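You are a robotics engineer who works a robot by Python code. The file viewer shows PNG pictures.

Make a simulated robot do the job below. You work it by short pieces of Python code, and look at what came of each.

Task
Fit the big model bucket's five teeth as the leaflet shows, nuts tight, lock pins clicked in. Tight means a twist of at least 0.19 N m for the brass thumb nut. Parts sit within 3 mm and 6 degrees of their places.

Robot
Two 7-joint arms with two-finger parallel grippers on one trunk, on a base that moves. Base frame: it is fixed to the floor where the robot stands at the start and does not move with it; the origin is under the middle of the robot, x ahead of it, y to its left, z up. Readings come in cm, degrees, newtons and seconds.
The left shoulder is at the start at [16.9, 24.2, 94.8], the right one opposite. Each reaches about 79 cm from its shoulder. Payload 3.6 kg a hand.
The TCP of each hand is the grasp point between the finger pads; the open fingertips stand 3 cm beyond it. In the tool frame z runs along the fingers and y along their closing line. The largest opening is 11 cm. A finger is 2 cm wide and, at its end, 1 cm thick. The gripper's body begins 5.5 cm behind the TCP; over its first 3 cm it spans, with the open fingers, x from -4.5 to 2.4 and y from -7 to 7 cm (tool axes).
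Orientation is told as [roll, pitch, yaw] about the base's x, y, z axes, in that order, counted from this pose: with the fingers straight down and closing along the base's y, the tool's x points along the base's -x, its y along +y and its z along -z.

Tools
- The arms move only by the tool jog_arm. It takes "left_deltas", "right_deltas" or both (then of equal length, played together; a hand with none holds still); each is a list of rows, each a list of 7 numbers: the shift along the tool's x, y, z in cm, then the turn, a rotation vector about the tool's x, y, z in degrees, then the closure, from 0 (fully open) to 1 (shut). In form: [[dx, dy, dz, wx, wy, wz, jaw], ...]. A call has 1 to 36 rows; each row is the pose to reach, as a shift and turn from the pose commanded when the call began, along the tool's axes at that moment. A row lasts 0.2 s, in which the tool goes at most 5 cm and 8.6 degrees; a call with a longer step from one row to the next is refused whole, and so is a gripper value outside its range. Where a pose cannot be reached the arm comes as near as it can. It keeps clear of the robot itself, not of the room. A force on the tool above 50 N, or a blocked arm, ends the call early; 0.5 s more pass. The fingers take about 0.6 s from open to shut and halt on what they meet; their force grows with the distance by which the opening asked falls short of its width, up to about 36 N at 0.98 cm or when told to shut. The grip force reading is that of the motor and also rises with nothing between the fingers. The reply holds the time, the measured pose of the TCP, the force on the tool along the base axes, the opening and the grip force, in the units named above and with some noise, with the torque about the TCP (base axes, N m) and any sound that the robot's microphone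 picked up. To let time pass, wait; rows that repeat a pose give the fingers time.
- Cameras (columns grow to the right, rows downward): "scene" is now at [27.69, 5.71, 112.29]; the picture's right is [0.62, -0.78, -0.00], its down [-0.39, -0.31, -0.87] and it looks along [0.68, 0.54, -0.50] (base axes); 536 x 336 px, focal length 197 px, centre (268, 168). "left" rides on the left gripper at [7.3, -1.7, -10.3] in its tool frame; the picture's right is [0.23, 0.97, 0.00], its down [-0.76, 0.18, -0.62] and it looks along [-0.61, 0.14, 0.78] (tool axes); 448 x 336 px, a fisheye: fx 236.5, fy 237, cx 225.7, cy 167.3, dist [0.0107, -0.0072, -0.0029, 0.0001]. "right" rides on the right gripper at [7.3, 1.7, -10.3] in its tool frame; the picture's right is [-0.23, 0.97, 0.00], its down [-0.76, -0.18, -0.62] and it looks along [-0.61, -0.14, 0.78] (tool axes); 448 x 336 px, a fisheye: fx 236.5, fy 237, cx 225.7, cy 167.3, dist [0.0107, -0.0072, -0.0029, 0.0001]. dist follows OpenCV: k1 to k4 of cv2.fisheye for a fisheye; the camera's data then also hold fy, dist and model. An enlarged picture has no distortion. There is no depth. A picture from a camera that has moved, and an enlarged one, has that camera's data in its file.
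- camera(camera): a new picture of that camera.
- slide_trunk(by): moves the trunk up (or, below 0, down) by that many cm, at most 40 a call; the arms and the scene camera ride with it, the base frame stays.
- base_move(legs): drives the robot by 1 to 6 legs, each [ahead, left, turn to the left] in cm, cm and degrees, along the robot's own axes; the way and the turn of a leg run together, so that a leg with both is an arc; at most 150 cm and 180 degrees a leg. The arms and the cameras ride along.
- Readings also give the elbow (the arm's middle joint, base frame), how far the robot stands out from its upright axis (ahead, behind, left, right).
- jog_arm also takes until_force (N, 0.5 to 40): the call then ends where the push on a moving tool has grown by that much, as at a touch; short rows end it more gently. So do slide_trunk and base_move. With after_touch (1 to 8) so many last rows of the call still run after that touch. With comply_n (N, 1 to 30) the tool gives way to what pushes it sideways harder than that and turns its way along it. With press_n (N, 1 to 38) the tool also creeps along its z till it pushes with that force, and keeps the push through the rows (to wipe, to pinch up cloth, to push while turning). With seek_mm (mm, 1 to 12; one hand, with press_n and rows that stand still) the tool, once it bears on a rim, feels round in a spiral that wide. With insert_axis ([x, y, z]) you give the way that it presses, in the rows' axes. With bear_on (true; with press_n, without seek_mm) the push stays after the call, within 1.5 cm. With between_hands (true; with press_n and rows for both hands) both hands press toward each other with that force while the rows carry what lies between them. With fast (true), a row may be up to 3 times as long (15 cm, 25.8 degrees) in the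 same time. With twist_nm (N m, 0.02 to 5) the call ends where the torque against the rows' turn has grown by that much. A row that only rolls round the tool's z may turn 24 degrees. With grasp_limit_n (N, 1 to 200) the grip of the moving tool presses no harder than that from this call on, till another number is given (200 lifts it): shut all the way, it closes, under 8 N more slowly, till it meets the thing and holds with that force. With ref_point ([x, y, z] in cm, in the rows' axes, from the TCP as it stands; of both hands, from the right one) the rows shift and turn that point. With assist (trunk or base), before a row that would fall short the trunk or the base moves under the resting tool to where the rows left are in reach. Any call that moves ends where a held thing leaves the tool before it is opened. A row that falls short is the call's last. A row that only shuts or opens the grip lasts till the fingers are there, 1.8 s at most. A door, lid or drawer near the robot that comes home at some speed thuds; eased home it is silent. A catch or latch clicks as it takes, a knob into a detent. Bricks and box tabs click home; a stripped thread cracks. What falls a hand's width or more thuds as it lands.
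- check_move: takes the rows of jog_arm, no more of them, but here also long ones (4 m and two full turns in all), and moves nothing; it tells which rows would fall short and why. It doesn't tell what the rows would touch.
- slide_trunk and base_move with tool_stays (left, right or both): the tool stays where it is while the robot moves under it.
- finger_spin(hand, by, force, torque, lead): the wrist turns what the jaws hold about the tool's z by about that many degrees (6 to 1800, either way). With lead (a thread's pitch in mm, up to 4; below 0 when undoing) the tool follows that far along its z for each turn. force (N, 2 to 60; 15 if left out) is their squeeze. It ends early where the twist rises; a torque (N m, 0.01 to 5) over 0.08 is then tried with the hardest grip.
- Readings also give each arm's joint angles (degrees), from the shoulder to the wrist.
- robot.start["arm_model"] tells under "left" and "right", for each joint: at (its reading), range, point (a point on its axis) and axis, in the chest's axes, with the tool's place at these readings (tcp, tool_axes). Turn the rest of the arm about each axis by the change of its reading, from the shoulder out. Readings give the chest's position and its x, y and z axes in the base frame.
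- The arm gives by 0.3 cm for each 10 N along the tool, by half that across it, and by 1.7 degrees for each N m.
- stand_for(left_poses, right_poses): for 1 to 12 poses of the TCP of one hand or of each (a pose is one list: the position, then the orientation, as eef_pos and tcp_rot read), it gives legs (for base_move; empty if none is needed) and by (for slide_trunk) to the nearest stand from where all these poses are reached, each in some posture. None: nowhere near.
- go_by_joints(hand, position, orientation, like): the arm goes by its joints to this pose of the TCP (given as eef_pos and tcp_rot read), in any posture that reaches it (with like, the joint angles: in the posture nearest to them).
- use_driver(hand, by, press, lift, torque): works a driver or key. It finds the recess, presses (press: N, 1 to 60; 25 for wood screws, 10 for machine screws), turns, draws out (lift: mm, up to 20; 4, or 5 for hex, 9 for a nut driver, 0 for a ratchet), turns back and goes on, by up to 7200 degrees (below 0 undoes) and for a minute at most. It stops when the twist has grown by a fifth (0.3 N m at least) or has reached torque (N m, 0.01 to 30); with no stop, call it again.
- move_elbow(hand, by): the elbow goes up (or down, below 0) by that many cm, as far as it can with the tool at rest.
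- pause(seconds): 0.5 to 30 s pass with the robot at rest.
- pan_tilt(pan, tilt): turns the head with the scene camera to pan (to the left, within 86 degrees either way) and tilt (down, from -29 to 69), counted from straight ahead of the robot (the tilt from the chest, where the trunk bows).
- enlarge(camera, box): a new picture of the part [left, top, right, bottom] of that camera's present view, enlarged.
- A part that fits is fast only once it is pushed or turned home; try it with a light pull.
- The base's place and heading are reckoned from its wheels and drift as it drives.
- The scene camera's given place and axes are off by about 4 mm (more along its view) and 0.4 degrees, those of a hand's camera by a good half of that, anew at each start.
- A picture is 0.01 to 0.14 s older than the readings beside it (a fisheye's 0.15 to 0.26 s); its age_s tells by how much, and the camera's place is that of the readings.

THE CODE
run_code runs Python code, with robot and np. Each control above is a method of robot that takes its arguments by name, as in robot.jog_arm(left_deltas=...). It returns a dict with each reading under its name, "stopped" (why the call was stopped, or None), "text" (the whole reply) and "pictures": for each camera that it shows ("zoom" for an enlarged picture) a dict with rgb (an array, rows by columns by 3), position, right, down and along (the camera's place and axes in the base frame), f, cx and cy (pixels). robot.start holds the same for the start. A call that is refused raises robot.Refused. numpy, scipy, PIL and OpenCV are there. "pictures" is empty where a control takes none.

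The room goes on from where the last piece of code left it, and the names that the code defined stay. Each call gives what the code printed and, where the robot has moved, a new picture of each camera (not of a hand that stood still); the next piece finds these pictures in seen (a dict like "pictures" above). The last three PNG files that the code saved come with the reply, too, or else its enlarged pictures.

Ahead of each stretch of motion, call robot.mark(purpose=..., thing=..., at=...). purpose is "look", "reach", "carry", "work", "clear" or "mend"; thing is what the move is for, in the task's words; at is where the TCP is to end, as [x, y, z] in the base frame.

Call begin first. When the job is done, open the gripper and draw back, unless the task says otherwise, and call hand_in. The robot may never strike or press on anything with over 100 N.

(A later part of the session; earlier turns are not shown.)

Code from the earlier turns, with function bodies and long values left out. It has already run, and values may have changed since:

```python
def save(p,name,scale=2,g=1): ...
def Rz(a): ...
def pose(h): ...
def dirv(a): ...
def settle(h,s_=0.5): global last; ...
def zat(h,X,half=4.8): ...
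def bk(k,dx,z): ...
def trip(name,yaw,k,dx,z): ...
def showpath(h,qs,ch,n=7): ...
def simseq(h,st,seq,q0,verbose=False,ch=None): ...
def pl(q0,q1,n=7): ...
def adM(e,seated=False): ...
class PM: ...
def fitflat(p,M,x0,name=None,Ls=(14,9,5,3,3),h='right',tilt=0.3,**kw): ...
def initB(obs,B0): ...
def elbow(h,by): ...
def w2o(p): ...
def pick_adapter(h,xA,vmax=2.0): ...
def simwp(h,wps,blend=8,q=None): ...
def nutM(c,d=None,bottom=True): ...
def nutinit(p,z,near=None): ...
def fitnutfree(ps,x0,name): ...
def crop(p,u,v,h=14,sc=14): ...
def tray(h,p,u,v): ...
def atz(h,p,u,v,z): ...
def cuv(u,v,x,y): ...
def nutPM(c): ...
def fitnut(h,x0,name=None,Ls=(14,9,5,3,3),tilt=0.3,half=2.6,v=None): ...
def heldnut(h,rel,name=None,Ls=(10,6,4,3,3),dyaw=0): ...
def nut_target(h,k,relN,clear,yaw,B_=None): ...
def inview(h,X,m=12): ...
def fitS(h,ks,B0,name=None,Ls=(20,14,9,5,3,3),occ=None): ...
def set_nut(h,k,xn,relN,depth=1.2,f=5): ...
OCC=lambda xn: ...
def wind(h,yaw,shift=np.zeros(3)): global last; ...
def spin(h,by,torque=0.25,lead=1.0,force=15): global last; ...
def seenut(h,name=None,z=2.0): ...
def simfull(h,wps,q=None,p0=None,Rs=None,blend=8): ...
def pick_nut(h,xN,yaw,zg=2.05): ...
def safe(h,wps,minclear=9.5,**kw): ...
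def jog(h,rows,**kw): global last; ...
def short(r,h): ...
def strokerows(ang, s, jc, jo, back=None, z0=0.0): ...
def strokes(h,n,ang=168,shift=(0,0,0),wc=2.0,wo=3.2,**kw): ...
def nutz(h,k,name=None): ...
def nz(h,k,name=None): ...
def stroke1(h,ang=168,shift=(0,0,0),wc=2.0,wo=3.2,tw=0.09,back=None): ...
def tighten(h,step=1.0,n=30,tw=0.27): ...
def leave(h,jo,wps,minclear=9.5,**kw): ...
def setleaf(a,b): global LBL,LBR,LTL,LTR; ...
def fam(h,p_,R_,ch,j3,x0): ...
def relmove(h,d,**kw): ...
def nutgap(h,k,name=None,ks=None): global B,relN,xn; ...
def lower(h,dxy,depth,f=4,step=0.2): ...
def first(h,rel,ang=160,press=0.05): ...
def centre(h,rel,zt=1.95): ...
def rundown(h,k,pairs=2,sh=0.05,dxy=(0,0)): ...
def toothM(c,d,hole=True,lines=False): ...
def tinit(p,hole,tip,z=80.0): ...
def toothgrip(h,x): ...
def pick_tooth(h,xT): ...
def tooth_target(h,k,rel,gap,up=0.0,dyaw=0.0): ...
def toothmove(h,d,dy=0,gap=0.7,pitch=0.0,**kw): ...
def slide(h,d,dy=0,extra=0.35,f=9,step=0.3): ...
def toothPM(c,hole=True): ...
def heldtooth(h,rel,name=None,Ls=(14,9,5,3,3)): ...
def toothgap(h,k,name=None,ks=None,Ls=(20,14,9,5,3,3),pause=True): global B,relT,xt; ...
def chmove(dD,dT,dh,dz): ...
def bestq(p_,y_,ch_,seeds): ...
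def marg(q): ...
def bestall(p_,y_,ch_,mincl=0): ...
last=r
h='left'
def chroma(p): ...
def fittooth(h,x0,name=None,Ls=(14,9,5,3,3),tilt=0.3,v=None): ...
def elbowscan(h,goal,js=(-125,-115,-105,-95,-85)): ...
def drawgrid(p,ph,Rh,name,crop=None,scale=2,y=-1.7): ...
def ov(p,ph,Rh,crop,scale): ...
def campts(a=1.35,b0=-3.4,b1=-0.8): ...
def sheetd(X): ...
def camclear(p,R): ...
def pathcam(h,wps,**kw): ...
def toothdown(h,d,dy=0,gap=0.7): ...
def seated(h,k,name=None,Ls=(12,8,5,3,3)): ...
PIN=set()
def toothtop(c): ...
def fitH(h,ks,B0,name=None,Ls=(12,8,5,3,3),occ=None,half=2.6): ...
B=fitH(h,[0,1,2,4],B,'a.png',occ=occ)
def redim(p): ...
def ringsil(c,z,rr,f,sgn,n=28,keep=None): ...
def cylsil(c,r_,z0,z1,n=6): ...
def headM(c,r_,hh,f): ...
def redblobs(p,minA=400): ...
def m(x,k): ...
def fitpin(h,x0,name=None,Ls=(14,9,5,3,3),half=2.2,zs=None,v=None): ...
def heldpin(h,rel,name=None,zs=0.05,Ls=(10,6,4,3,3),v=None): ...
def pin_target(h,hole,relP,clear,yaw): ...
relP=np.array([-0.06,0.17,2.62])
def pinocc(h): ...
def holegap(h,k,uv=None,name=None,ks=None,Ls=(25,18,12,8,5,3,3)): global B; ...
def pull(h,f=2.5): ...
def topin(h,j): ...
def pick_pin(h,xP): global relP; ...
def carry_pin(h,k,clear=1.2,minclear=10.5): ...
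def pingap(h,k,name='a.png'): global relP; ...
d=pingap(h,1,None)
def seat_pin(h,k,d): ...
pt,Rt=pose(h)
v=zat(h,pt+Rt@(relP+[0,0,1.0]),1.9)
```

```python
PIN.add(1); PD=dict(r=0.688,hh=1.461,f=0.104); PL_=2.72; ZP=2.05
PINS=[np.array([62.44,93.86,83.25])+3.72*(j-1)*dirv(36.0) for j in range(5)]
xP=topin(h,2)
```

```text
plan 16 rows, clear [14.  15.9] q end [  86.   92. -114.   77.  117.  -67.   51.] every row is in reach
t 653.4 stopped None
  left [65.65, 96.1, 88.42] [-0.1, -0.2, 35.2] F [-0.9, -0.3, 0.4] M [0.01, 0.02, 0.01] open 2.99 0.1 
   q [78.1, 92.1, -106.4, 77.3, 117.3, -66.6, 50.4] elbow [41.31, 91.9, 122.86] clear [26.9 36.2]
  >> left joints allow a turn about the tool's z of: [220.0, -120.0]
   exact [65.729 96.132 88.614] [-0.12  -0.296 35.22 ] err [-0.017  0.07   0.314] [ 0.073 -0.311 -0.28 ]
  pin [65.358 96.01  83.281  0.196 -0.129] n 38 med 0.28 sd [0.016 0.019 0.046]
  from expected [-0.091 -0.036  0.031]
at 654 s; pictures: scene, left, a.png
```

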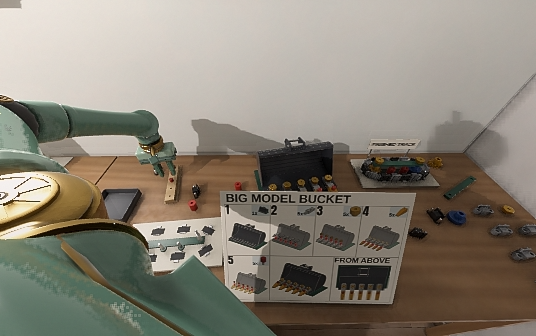

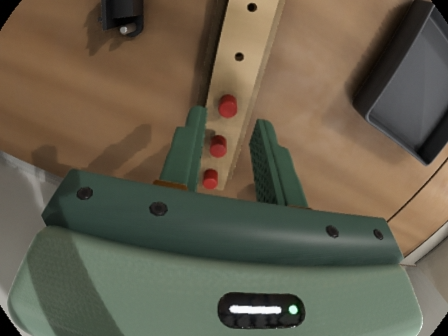

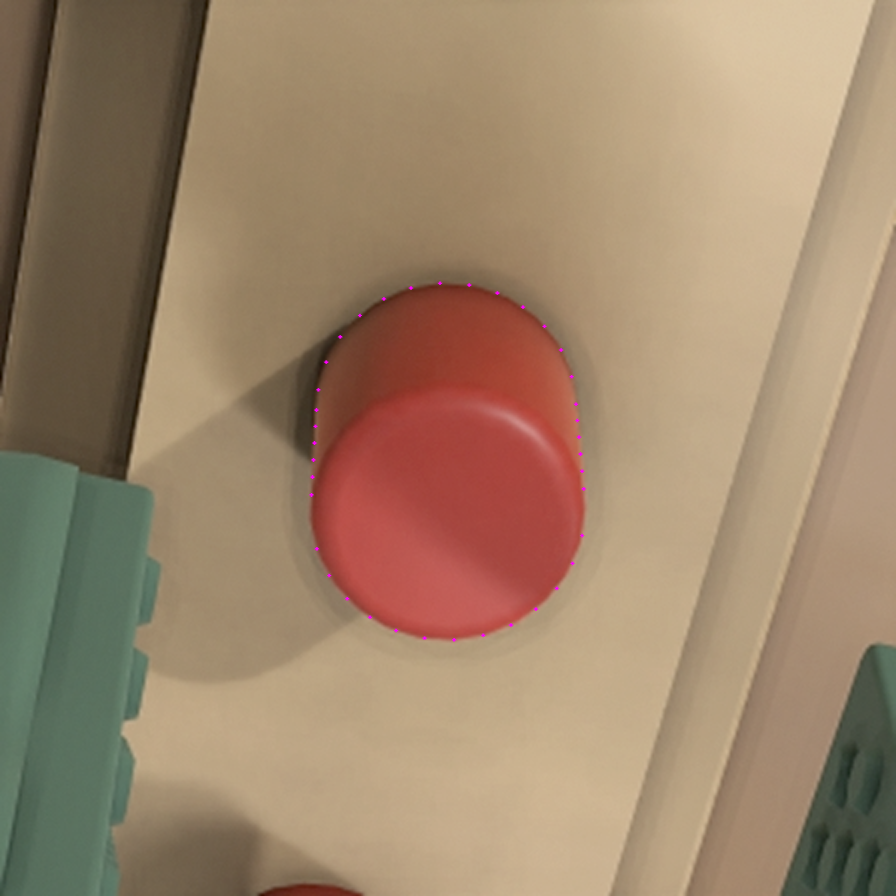

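```python
pick_pin(h,xP)
r=carry_pin(h,2,clear=1.0)
d=pingap(h,2)
```

```text
t 655.1 stopped None
  left [65.86, 96.12, 85.29] [0.0, -0.2, 35.8] F [0.2, -0.4, 0.5] M [-0.01, 0.0, -0.02] open 2.99 0.1 
   q [74.3, 88.2, -109.0, 73.7, 118.6, -59.6, 47.4] elbow [43.19, 91.41, 121.8] clear [26.5 36.1]
  >> left joints allow a turn about the tool's z of: [220.0, -120.0]
   exact [65.729 96.023 85.343] [-0.073 -0.196 35.737] err [ 0.074 -0.002  0.012] [ 0.055 -0.202  0.237]
  pin [65.385 96.051 83.319  0.188  0.104] n 36 med 0.27 sd [0.019 0.021 0.042]
  before grip [0.272 0.236 2.037]
t 656.4 stopped None
  left [65.89, 96.11, 85.27] [0.0, -0.3, 35.8] F [0.0, -0.2, 0.9] M [0.03, 0.02, -0.02] open 1.22 36.3 
   q [74.3, 88.1, -109.0, 73.6, 118.6, -59.5, 47.4] elbow [43.08, 91.54, 121.88] clear [26.4 36.1]
  >> left joints allow a turn about the tool's z of: [220.0, -120.0]
   exact [65.752 96.017 85.327] [-0.064 -0.223 35.733]
  pin in hand [0.291 0.176 2.003 0.09 ] n 19 med 0.46 sd [0.03  0.008 0.043 0.678]
  cam 5.2
  plan 14 rows, clear [14.  14.7] q end [ 84.  33. -97.  80. 109. -89. 124.] every row is in reach
t 659.7 stopped None
  left [77.26, 46.62, 91.18] [-0.1, 0.1, 35.5] F [-0.2, 0.0, -1.0] M [-0.04, 0.0, -0.01] open 1.22 35.5 
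   q [84.4, 33.8, -97.9, 80.4, 108.9, -88.4, 124.0] elbow [62.2, 69.92, 118.38] clear [14.3 15.6]
  >> left joints allow a turn about the tool's z of: [300.0, -50.0]
   exact [77.258 46.515 91.245] [-0.161  0.237 35.392] err [-0.08   0.122  0.203] [-0.268  0.1   -0.135]
  pin in hand [ 0.296  0.158  2.016 -0.153] n 17 med 0.48 sd [0.025 0.008 0.034 0.666]
  stations [0, 1, 2, 3] [80.749 49.026 83.421 35.457 -0.105  0.113] n 230 med 0.28 sd [0.016 0.012 0.02  0.09 ]
  hole from tip [ 0.032 -0.008 -1.254] bucket axes [ 0.021 -0.025 -1.254] offs [-0.    0.01  0.   -0.03  0.    0.17]
  force [0.24, -0.41, 0.37]
at 660 s; pictures: scene, left, a.png, b.png
```

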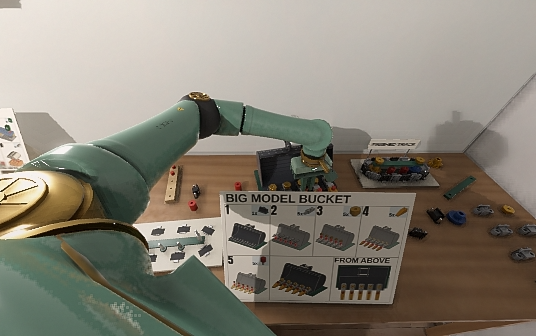

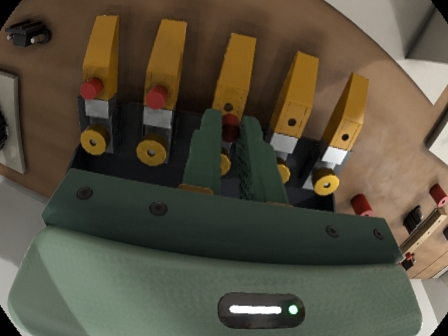

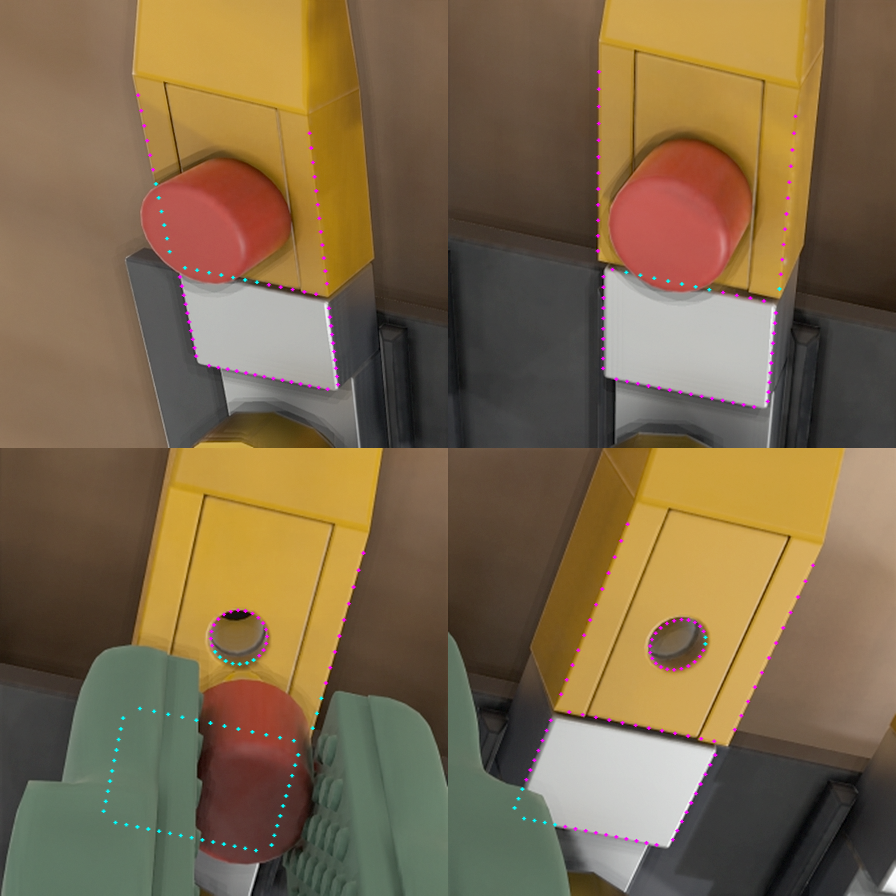

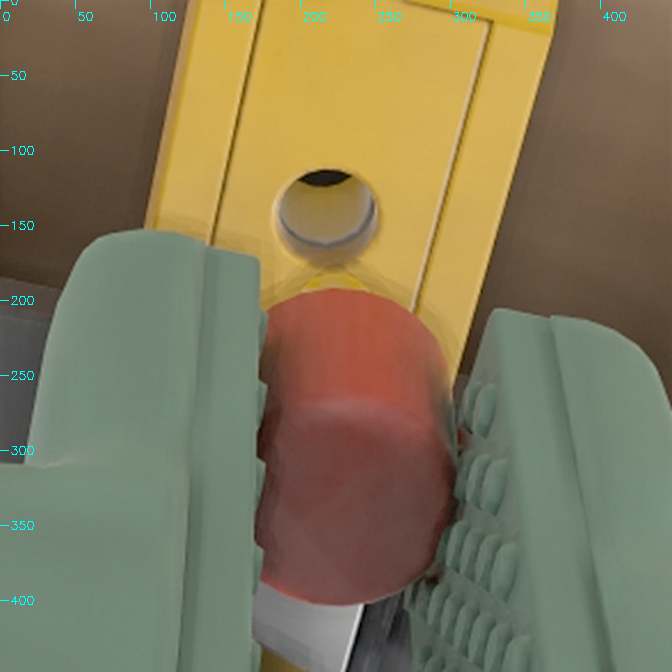

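```python
ok=seat_pin(h,2,d)
pt,Rt=pose(h); d2=holegap(h,2,None,None); v=zat(h,pt+Rt@(relP+[0,0,1.0]),1.9); save(v,'b.png',g=0.6,scale=1.5)
```

```text
t 663.4 stop stopped in row 14 (left hand): the force on the tool changed by as much as was asked; the commanded pose now lies on the row's line, as far along as the tool got [77.44, 46.54, 89.38] [0.0, 0.2, 35.5] F [-0.7, -0.3, -1.3] M [0.01, 0.06, -0.01] open 1.22 36.2 clear [13.3 15.6]
  >> stopped in row 14 (left hand): the force on the tool changed by as much as was asked; the commanded pose now lies on the row's line, as far along as the tool got
  in the hole by 0.50
  stations [0, 1, 2, 3] [80.631 49.029 83.482 35.408 -0.239  0.021] n 210 med 0.37 sd [0.015 0.012 0.018 0.09 ]
  hole from tip [0.031 0.086 0.675] bucket axes [0.075 0.052 0.675] offs [ 0.03  0.02 -0.   -0.02  0.   -0.02]
at 663 s; pictures: scene, left, b.png
```

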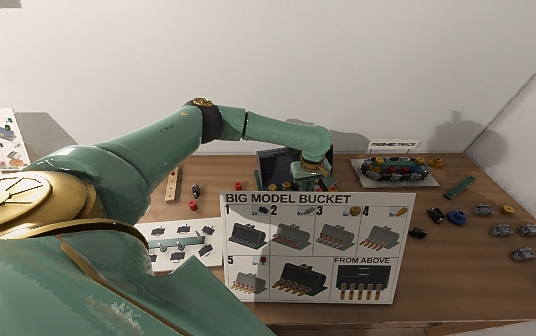

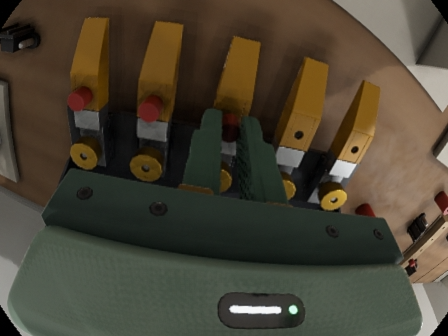

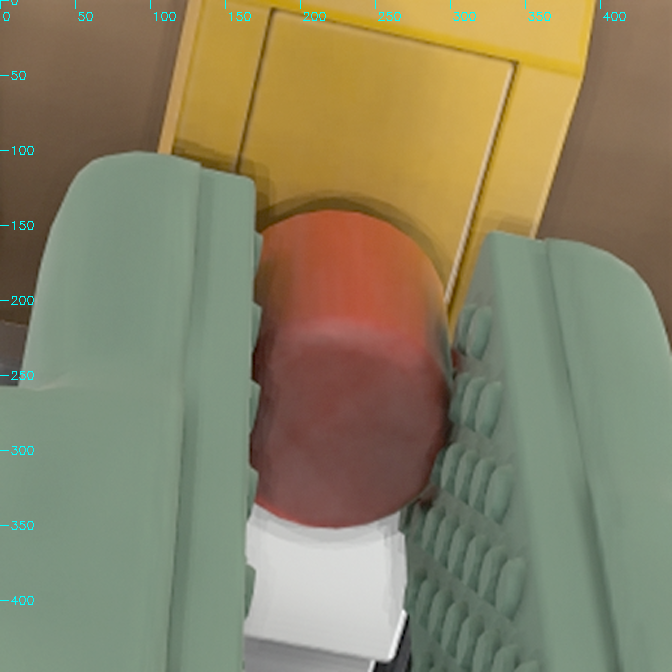

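```python
def press_pin(h,depth):
    z0=last[h+'_eef_pos'][2]
    r=jog(h,[[0,0,z_,0,0,0,1] for z_ in np.arange(0.12,1.3-depth+0.78,0.12)],until_force=20); short(r,h); heard='snap' in r['text'] or 'click' in r['text']
    settle(h); print('  sank %.2f'%(z0-last[h+'_eef_pos'][2]),last[h+'_mean force'],'heard',heard)
    if heard: pull(h)
    return heard
ok=press_pin(h,0.675)
pt,Rt=pose(h); d2=holegap(h,2,None,None); v=zat(h,pt+Rt@(relP+[0,0,1.0]),1.9); save(v,'b.png',g=0.6,scale=1.5)
```

```text
t 665.8 stop None [77.38, 46.4, 88.67] [0.0, 0.0, 35.5] F [-3.5, 2.8, 12.9] M [0.17, 0.15, 0.0] open 1.22 36.7 clear [13.  15.5]
  >> heard: snap
  sank 0.72 [-3.71, 3.26, 13.42] heard True
  t 668.1 stop None [77.38, 46.4, 88.67] [0.0, 0.1, 35.5] F [-1.7, 1.0, -1.5] M [0.02, 0.05, -0.04] open 1.22 35.9 clear [13.1 15.6]
  rose 0.01 mean [-1.25, -0.04, -2.06]
  stations [0, 1, 2, 3] [80.94  48.989 83.491 35.227 -0.166 -0.038] n 200 med 0.31 sd [0.016 0.013 0.018 0.092]
  hole from tip [0.035 0.087 1.198] bucket axes [0.079 0.051 1.198] offs [ 0.02  0.01 -0.   -0.02  0.   -0.1 ]
at 669 s; pictures: scene, left, b.png
```

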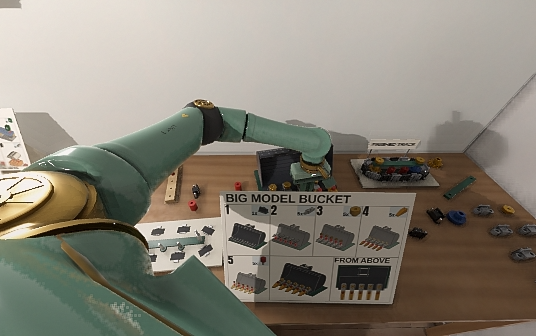

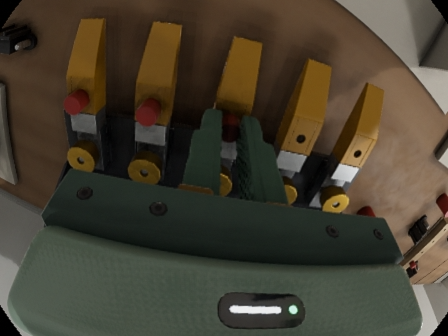

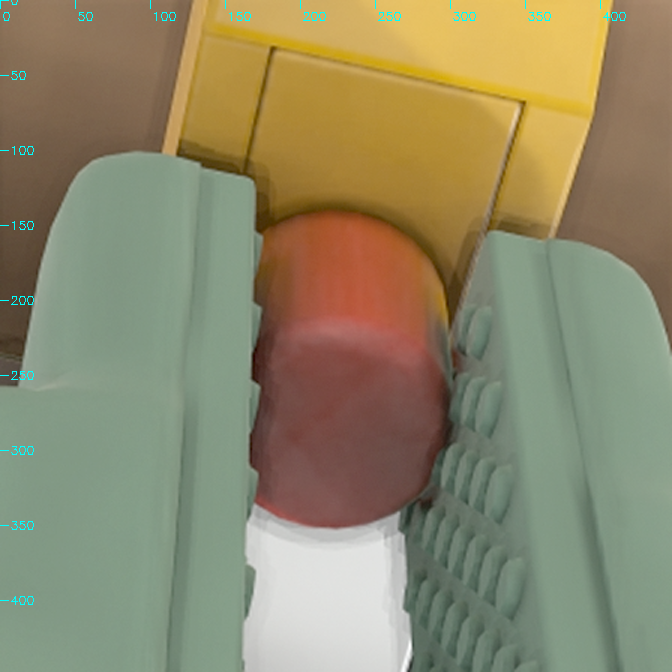

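```python
PIN.add(2)
def pingap(h,k,name='a.png'):
    global relP
    pt,Rt=settle(h); relP,tl=heldpin(h,relP,None,zs=0.04)
    d=holegap(h,k,None,name,ks=[1,2,3,4])-Rz(B[3])@np.array([0.05,0.02,0]); print('  force',last[h+'_mean force'],'d',d); v=zat(h,pt+Rt@(relP+[0,0,2.0]),1.9); save(v,'b.png',g=0.6,scale=1.5); return d
xP=topin(h,3)
```

```text
plan 15 rows, clear [14.2 15.7] q end [  73.   85. -101.   64.  124.  -69.   44.] every row is in reach
t 672.3 stopped None
  left [68.37, 98.62, 88.59] [0.1, 0.0, 35.3] F [0.1, -0.1, 0.4] M [-0.02, -0.01, 0.01] open 2.99 0.0 
   q [67.7, 86.2, -95.1, 64.6, 123.1, -70.0, 43.9] elbow [44.18, 90.99, 121.49] clear [26.2 39.3]
  >> left joints allow a turn about the tool's z of: [210.0, -120.0]
   exact [68.407 98.48  88.569] [ 0.07  -0.053 35.391] err [-0.349  0.231  0.269] [ 0.088 -0.002 -0.109]
  pin [68.474 98.187 83.333  0.183 -0.078] n 37 med 0.17 sd [0.017 0.019 0.046]
  from expected [ 0.015 -0.046  0.083]
at 673 s; pictures: scene, left, a.png
```

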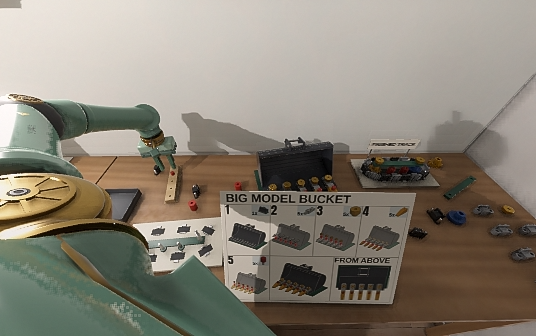

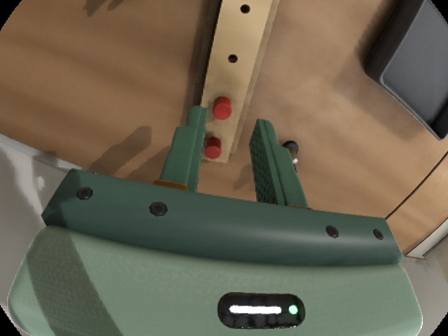

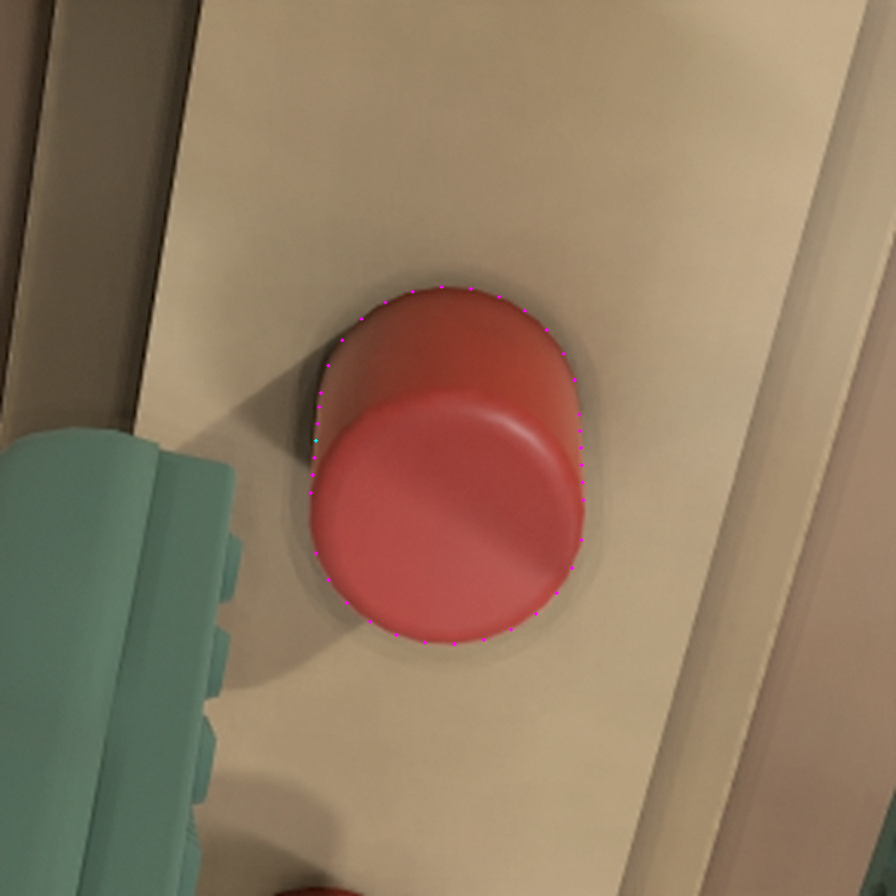

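```python
B[:3]=[80.78,49.02,83.48]; B[3]=35.4
pick_pin(h,xP)
r=carry_pin(h,3,clear=1.0)
d=pingap(h,3)
```

```text
t 673.9 stopped None
  left [68.84, 98.04, 85.27] [0.0, -0.1, 35.8] F [-0.2, 0.7, -0.4] M [-0.01, 0.0, -0.01] open 2.99 0.1 
   q [64.0, 81.5, -96.2, 59.6, 124.6, -65.1, 41.1] elbow [46.02, 89.87, 119.86] clear [25.3 39.1]
  >> left joints allow a turn about the tool's z of: [210.0, -130.0]
   exact [68.922 98.033 85.347] [ 0.158 -0.018 35.907] err [ 0.151 -0.169 -0.036] [0.138 0.077 0.407]
  pin [68.445 98.223 83.284  0.175  0.05 ] n 35 med 0.32 sd [0.019 0.023 0.044]
  before grip [0.277 0.444 2.092]
t 675.2 stopped None
  left [68.87, 98.03, 85.27] [0.0, -0.2, 35.8] F [0.7, 0.1, -0.3] M [0.0, -0.01, -0.01] open 1.18 36.2 
   q [64.0, 81.5, -96.2, 59.6, 124.6, -65.1, 41.2] elbow [46.02, 89.87, 119.86] clear [25.3 39.1]
  >> left joints allow a turn about the tool's z of: [210.0, -130.0]
   exact [68.95  98.021 85.355] [ 0.155 -0.08  35.923]
  pin in hand [0.287 0.171 2.081 0.202] n 18 med 0.44 sd [0.03  0.009 0.043 0.665]
  cam 4.9
  plan 14 rows, clear [14.7 14.3] q end [ 78.  43. -91.  92. 104. -93. 128.] every row is in reach
t 678.5 stopped None
  left [74.3, 50.66, 91.09] [-0.1, 0.1, 35.5] F [-0.6, -0.4, 0.8] M [-0.02, 0.0, 0.03] open 1.18 36.2 
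   q [78.7, 43.5, -90.8, 93.0, 104.6, -93.2, 128.7] elbow [59.88, 75.1, 116.95] clear [14.7 14.3]
  >> left joints allow a turn about the tool's z of: [300.0, -40.0]
   exact [74.239 50.583 91.175] [-0.123  0.089 35.468] err [-0.089 -0.07   0.124] [-0.152  0.001  0.068]
  pin in hand [0.303 0.176 2.073 0.139] n 21 med 0.43 sd [0.025 0.007 0.034 0.626]
  stations [1, 2, 3, 4] [80.923 49.073 83.412 35.492 -0.01   0.157] n 218 med 0.26 sd [0.015 0.014 0.02  0.09 ]
  hole from tip [ 0.253  0.096 -1.142] bucket axes [ 0.262 -0.069 -1.142] offs [-0.01 -0.    0.02  0.01 -0.    0.09]
  force [0.01, -0.1, -0.43] d [ 0.224  0.05  -1.142]
at 679 s; pictures: scene, left, a.png, b.png
```

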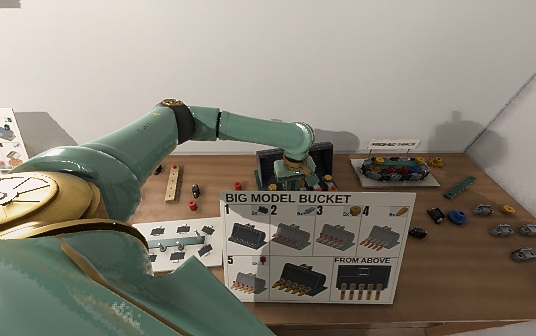

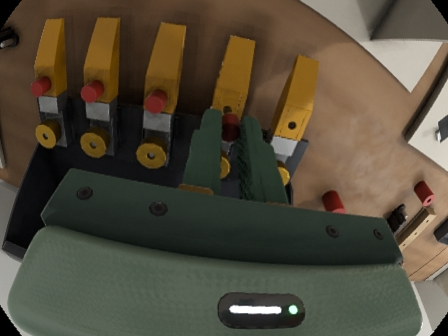

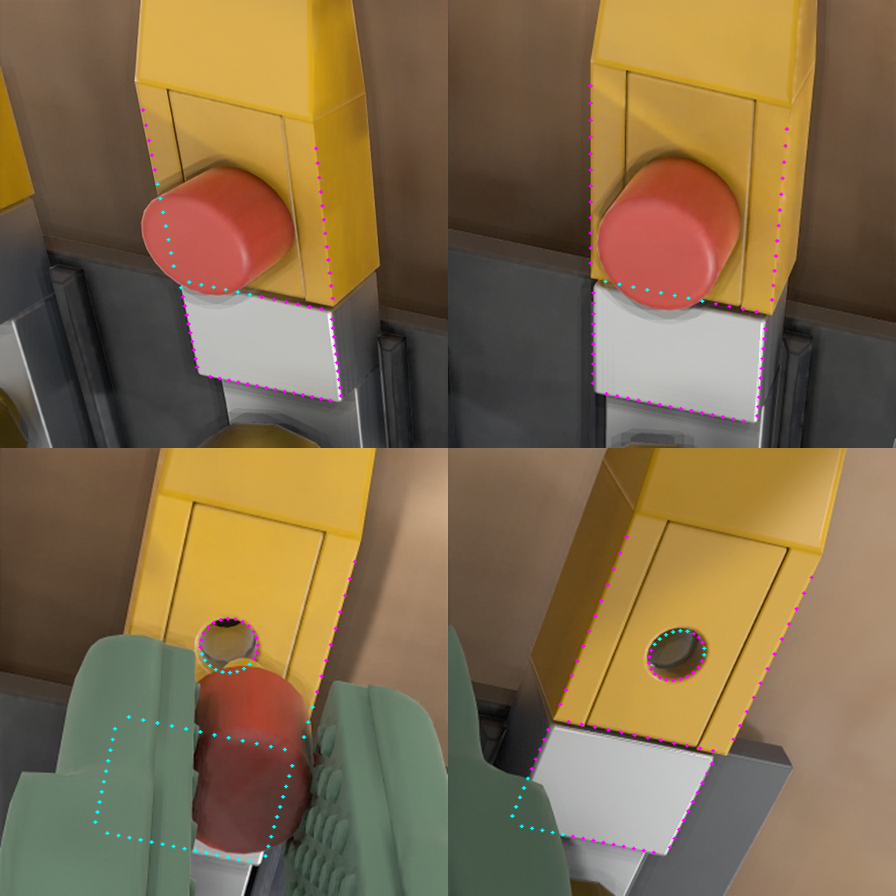

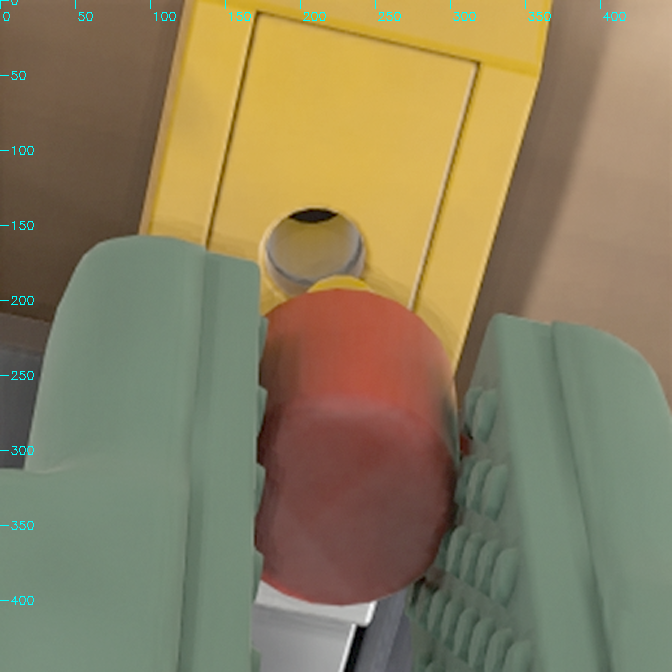

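```python
r=relmove(h,d*[0.75,0.75,1]+[0,0,0.45],vmax=0.8)
d=pingap(h,3,None)
def seat_pin(h,k,d):
    z0=last[h+'_eef_pos'][2]; pt,Rt=pose(h); s=np.r_[d[:2]*0.8,0]; gap=-d[2]
    robot.mark(purpose='work',thing='red lock pin',at=[round(float(x),1) for x in pt+s+[0,0,-gap-1.3]])
    rows=[[*(Rt.T@(s+[0,0,-z_])),0,0,0,1] for z_ in np.r_[0.05,np.arange(0.22,gap+1.45,0.17)]]
    r=jog(h,rows,until_force=5); short(r,h); pose(h); depth=holegap(h,k,None,None,ks=[1,2,3,4])[2]; print('  in the hole by %.2f'%depth)
    if depth<0.5: return False
    return press_pin(h,depth)
if np.linalg.norm(d[:2])<0.2:
    ok=seat_pin(h,3,d)
    pt,Rt=pose(h); d2=holegap(h,3,None,None,ks=[1,2,3,4]); v=zat(h,pt+Rt@(relP+[0,0,1.0]),1.9); save(v,'b.png',g=0.6,scale=1.5)
```

```text
t 679.8 stopped None
  left [74.43, 50.8, 90.57] [-0.3, 0.2, 35.4] F [-0.5, -0.3, -0.3] M [0.03, 0.0, 0.0] open 1.18 36.7 
   q [77.9, 43.4, -90.7, 92.2, 103.9, -92.4, 127.9] elbow [59.98, 74.92, 116.36] clear [14.7 14.5]
  >> left joints allow a turn about the tool's z of: [300.0, -40.0]
   exact [74.212 50.617 90.468] [-0.168  0.133 35.415] err [-0.175 -0.012  0.026] [-0.067 -0.002 -0.023]
  pin in hand [0.302 0.172 2.07  0.194] n 20 med 0.44 sd [0.025 0.007 0.034 0.625]
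  stations [1, 2, 3, 4] [80.792 48.999 83.345 35.482 -0.007  0.184] n 205 med 0.29 sd [0.014 0.013 0.019 0.089]
  hole from tip [ 0.157  0.033 -0.531] bucket axes [ 0.147 -0.064 -0.531] offs [ 0.01 -0.02 -0.   -0.02  0.    0.11]
  force [-0.47, 0.3, -0.23] d [ 0.128 -0.012 -0.531]
  t 682.9 stop stopped in row 10 (left hand): the force on the tool changed by as much as was asked; the commanded pose now lies on the row's line, as far along as the tool got [74.46, 50.63, 89.34] [-0.2, 0.1, 35.5] F [-0.8, 0.3, -0.1] M [0.03, 0.06, 0.05] open 1.18 36.0 clear [14.5 14.5]
  >> stopped in row 10 (left hand): the force on the tool changed by as much as was asked; the commanded pose now lies on the row's line, as far along as the tool got
  stations [1, 2, 3, 4] [80.932 49.048 83.278 35.497 -0.133  0.107] n 207 med 0.28 sd [0.014 0.014 0.018 0.09 ]
  hole from tip [0.039 0.123 0.653] bucket axes [0.103 0.077 0.653] offs [ 0.02 -0.01  0.    0.   -0.    0.05]
  in the hole by 0.65
  t 685.3 stop None [74.43, 50.52, 88.75] [-0.4, 0.0, 35.4] F [-2.1, 0.8, 16.3] M [0.07, 0.03, 0.05] open 1.18 35.7 clear [14.3 14.5]
  >> heard: snap
  sank 0.59 [-2.08, 1.62, 15.46] heard True
  t 687.6 stop None [74.44, 50.53, 88.75] [-0.3, 0.1, 35.4] F [-0.9, -1.6, -3.7] M [-0.11, 0.03, -0.01] open 1.18 36.2 clear [14.3 14.4]
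  rose 0.0 mean [-0.17, -1.91, -4.95]
  stations [1, 2, 3, 4] [80.714 48.96  83.342 35.528 -0.152  0.132] n 202 med 0.31 sd [0.014 0.014 0.018 0.09 ]
  hole from tip [0.048 0.11  1.193] bucket axes [0.103 0.062 1.193] offs [ 0.01 -0.01  0.    0.01 -0.    0.03]
at 688 s; pictures: scene, left, b.png
```

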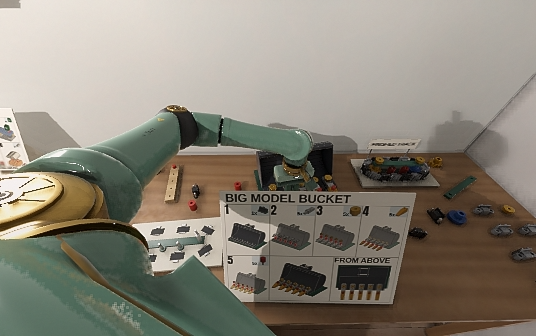

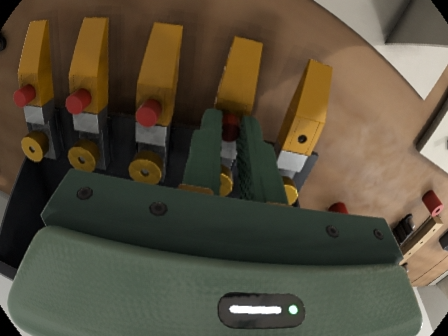

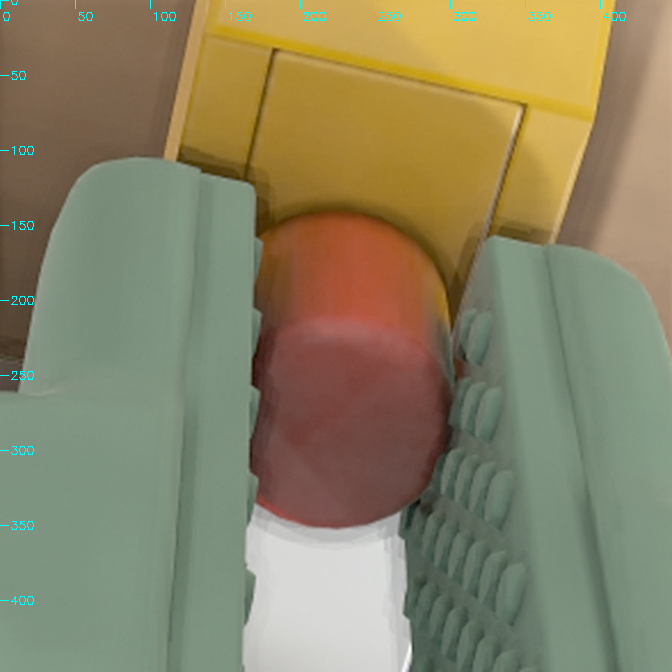

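```python
PIN.add(3); B[:3]=[80.85,49.03,83.4]; B[3]=35.5
xP=topin(h,4)
```

```text
plan 15 rows, clear [14.6 14.3] q end [ 64.  77. -87.  46. 127. -76.  37.] every row is in reach
t 692.7 stopped None
  left [72.04, 100.77, 88.78] [0.0, 0.0, 35.4] F [0.7, -0.1, -0.1] M [0.02, 0.0, -0.01] open 3.0 0.1 
   q [60.7, 76.8, -81.1, 45.5, 125.3, -78.6, 37.5] elbow [47.55, 88.9, 118.61] clear [24.3 42.6]
  >> left joints allow a turn about the tool's z of: [210.0, -130.0]
   exact [ 71.862 100.682  88.777] [ 0.012 -0.056 35.402] err [0.097 0.248 0.477] [ 0.042 -0.039 -0.098]
  pin [ 71.635 100.081  83.383   0.142   0.156] n 36 med 0.21 sd [0.016 0.018 0.046]
  from expected [ 0.166 -0.339  0.133]
at 693 s; pictures: scene, left, a.png
```

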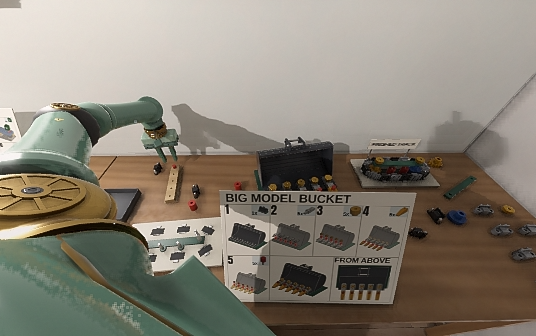

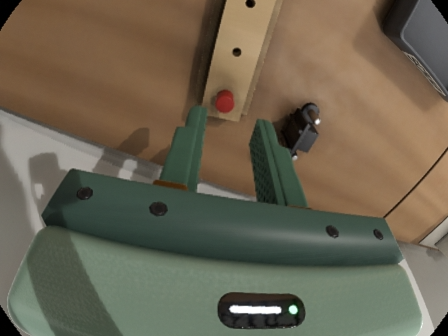

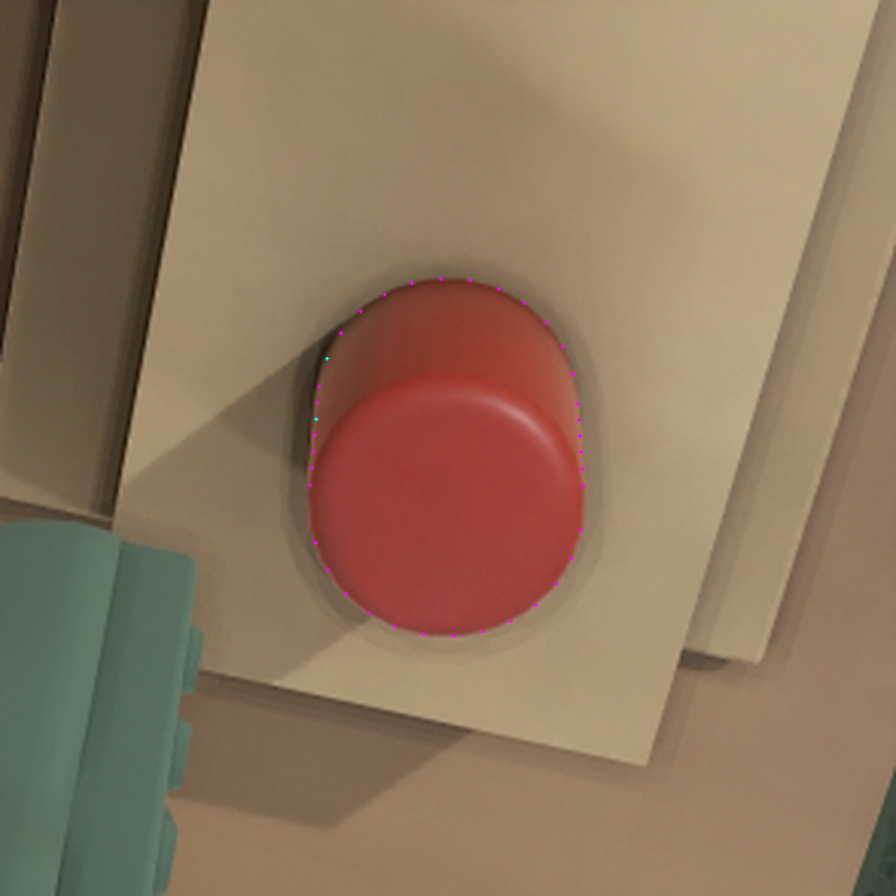

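```python
xP[2]-=0.05
pick_pin(h,xP)
r=carry_pin(h,4,clear=1.0)
d=pingap(h,4)
```

```text
t 694.3 stopped None
  left [72.03, 100.19, 85.27] [0.0, -0.1, 35.4] F [-0.5, -1.0, -0.6] M [0.05, -0.01, -0.02] open 3.0 0.0 
   q [59.6, 72.5, -86.6, 40.5, 128.5, -73.0, 33.3] elbow [49.08, 87.68, 116.86] clear [23.1 42.2]
  >> left joints allow a turn about the tool's z of: [200.0, -140.0]
   exact [ 71.945 100.001  85.299] [ 0.089 -0.051 35.492] err [ 0.014 -0.095 -0.083] [ 0.103  0.01  -0.008]
  pin [ 71.598 100.079  83.175   0.021   0.156] n 35 med 0.28 sd [0.017 0.02  0.039]
  before grip [0.226 0.247 2.137]
t 695.6 stopped None
  left [72.04, 100.19, 85.25] [0.1, -0.2, 35.5] F [0.7, 0.0, -0.5] M [0.01, 0.05, 0.04] open 1.24 36.1 
   q [59.6, 72.4, -86.6, 40.4, 128.5, -73.0, 33.3] elbow [49.26, 87.64, 117.18] clear [23.1 42.1]
  >> left joints allow a turn about the tool's z of: [200.0, -140.0]
   exact [ 71.944 100.006  85.281] [ 0.137 -0.057 35.46 ]
  pin in hand [0.245 0.181 2.101 0.558] n 18 med 0.29 sd [0.031 0.008 0.043 0.697]
  cam 4.1
  plan 13 rows, clear [13.6 13.2] q end [ 74.  52. -87. 103. 102. -95. 130.] every row is in reach
t 698.7 stopped None
  left [71.28, 55.07, 91.01] [-0.4, 0.1, 35.5] F [0.2, -0.5, 0.0] M [0.01, 0.02, -0.02] open 1.24 35.6 
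   q [74.0, 52.9, -86.9, 102.9, 102.1, -94.3, 129.5] elbow [57.08, 79.53, 116.05] clear [13.8 13.4]
  >> left joints allow a turn about the tool's z of: [300.0, -40.0]
   exact [71.336 54.943 91.004] [-0.252 -0.086 35.585] err [0.013 0.057 0.013] [-0.155 -0.216  0.085]
  pin in hand [0.256 0.173 2.09  0.427] n 21 med 0.26 sd [0.025 0.007 0.034 0.622]
  stations [1, 2, 3, 4] [80.9   48.947 83.404 35.531  0.01   0.147] n 182 med 0.30 sd [0.024 0.013 0.028 0.11 ]
  hole from tip [ 0.002 -0.151 -1.002] bucket axes [-0.086 -0.124 -1.002] offs [-0.01 -0.    0.03  0.   -0.    0.22]
  force [0.04, 0.11, 0.17] d [-0.027 -0.196 -1.002]
at 699 s; pictures: scene, left, a.png, b.png
```

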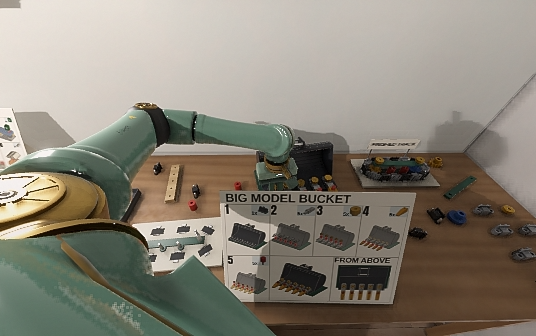

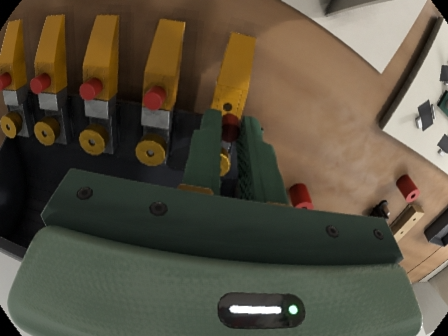

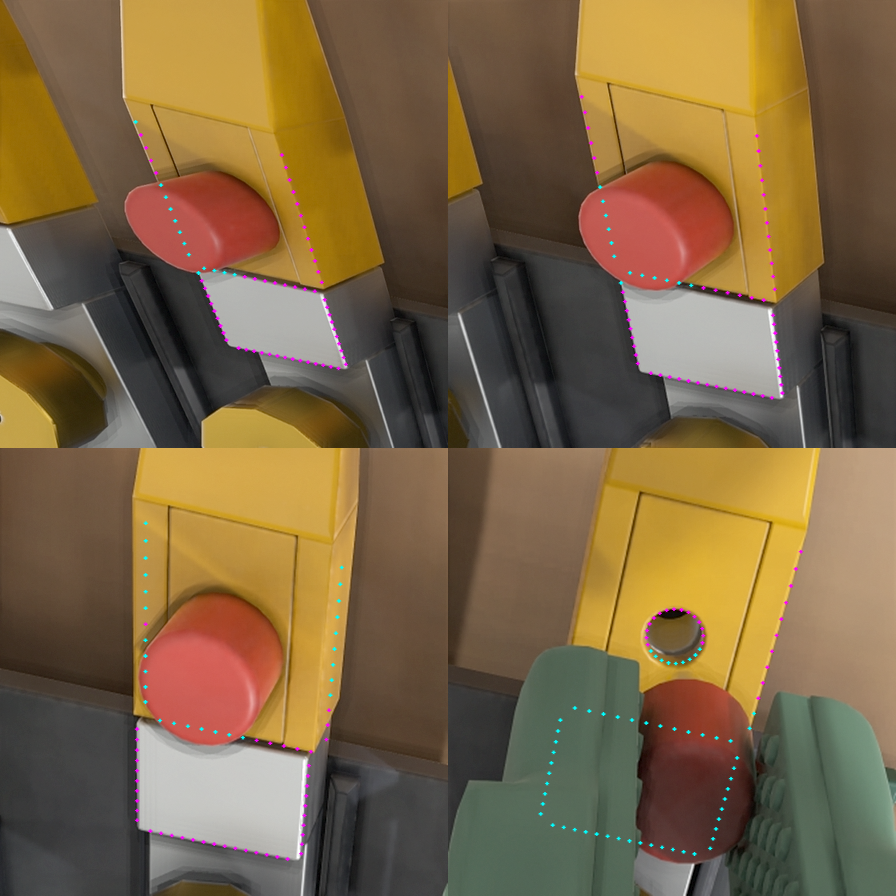

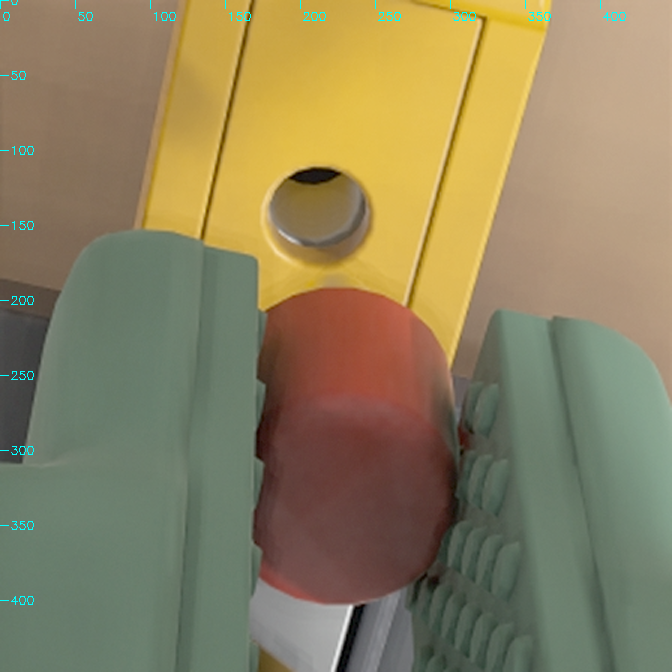

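```python
r=relmove(h,d*[0.8,0.8,1]+[0,0,0.45],vmax=0.8)
d=pingap(h,4,None)
if np.linalg.norm(d[:2])<0.2:
    ok=seat_pin(h,4,d)
    pt,Rt=pose(h); d2=holegap(h,4,None,None,ks=[1,2,3,4]); v=zat(h,pt+Rt@(relP+[0,0,1.0]),1.9); save(v,'b.png',g=0.6,scale=1.5)
```

```text
t 699.8 stopped None
  left [71.48, 55.02, 90.4] [-0.4, 0.1, 35.5] F [0.5, 0.5, 0.2] M [-0.01, 0.03, -0.02] open 1.24 36.0 
   q [73.4, 52.5, -86.9, 102.3, 101.3, -93.6, 129.1] elbow [57.39, 79.14, 115.84] clear [13.7 13.4]
  >> left joints allow a turn about the tool's z of: [300.0, -40.0]
   exact [71.421 54.856 90.417] [-0.172  0.061 35.442] err [ 0.113  0.066 -0.043] [-0.009  0.161 -0.108]
  pin in hand [0.265 0.172 2.076 0.317] n 20 med 0.29 sd [0.024 0.007 0.033 0.608]
  stations [1, 2, 3, 4] [80.933 48.931 83.338 35.45   0.022  0.205] n 201 med 0.35 sd [0.022 0.013 0.025 0.103]
  hole from tip [-0.046 -0.039 -0.496] bucket axes [-0.059 -0.005 -0.496] offs [-0.    0.    0.04 -0.01 -0.   -0.23]
  force [0.38, -0.36, 0.14] d [-0.075 -0.084 -0.496]
  t 702.9 stop stopped in row 10 (left hand): the force on the tool changed by as much as was asked; the commanded pose now lies on the row's line, as far along as the tool got [71.38, 54.8, 89.27] [-0.3, 0.1, 35.5] F [-0.2, -0.7, -0.3] M [0.01, 0.04, 0.0] open 1.24 35.8 clear [13.3 13.2]
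  >> stopped in row 10 (left hand): the force on the tool changed by as much as was asked; the commanded pose now lies on the row's line, as far along as the tool got
  stations [1, 2, 3, 4] [80.971 49.045 83.36  35.477 -0.099  0.1  ] n 183 med 0.28 sd [0.019 0.012 0.02  0.103]
  hole from tip [0.131 0.124 0.699] bucket axes [0.179 0.025 0.699] offs [-0.   -0.    0.    0.01 -0.    0.04]
  in the hole by 0.70
  t 706.1 stop stopped in row 11 (left hand): the force on the tool changed by as much as was asked; the commanded pose now lies on the row's line, as far along as the tool got [71.39, 54.8, 88.79] [-0.3, 0.1, 35.5] F [0.6, 1.0, 1.1] M [0.07, 0.0, 0.0] open 1.24 36.6 clear [13.3 13.3]
  >> heard: snap
  >> stopped in row 11 (left hand): the force on the tool changed by as much as was asked; the commanded pose now lies on the row's line, as far along as the tool got
  sank 0.48 [0.41, 1.4, 0.95] heard True
  t 708.5 stop stopped in row 7 (left hand): the force on the tool changed by as much as was asked; the commanded pose now lies on the row's line, as far along as the tool got [71.38, 54.8, 88.8] [-0.4, 0.0, 35.5] F [2.2, 0.7, -2.2] M [0.04, -0.1, -0.02] open 1.24 36.3 clear [13.2 13.2]
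  >> stopped in row 7 (left hand): the force on the tool changed by as much as was asked; the commanded pose now lies on the row's line, as far along as the tool got
  rose 0.01 mean [2.04, 1.18, -1.56]
  stations [1, 2, 3, 4] [81.059 48.904 83.372 35.409 -0.15   0.056] n 164 med 0.29 sd [0.021 0.012 0.021 0.106]
  hole from tip [0.086 0.136 1.197] bucket axes [0.148 0.061 1.197] offs [-0.01 -0.01 -0.   -0.02  0.   -0.09]
at 709 s; pictures: scene, left, b.png
```

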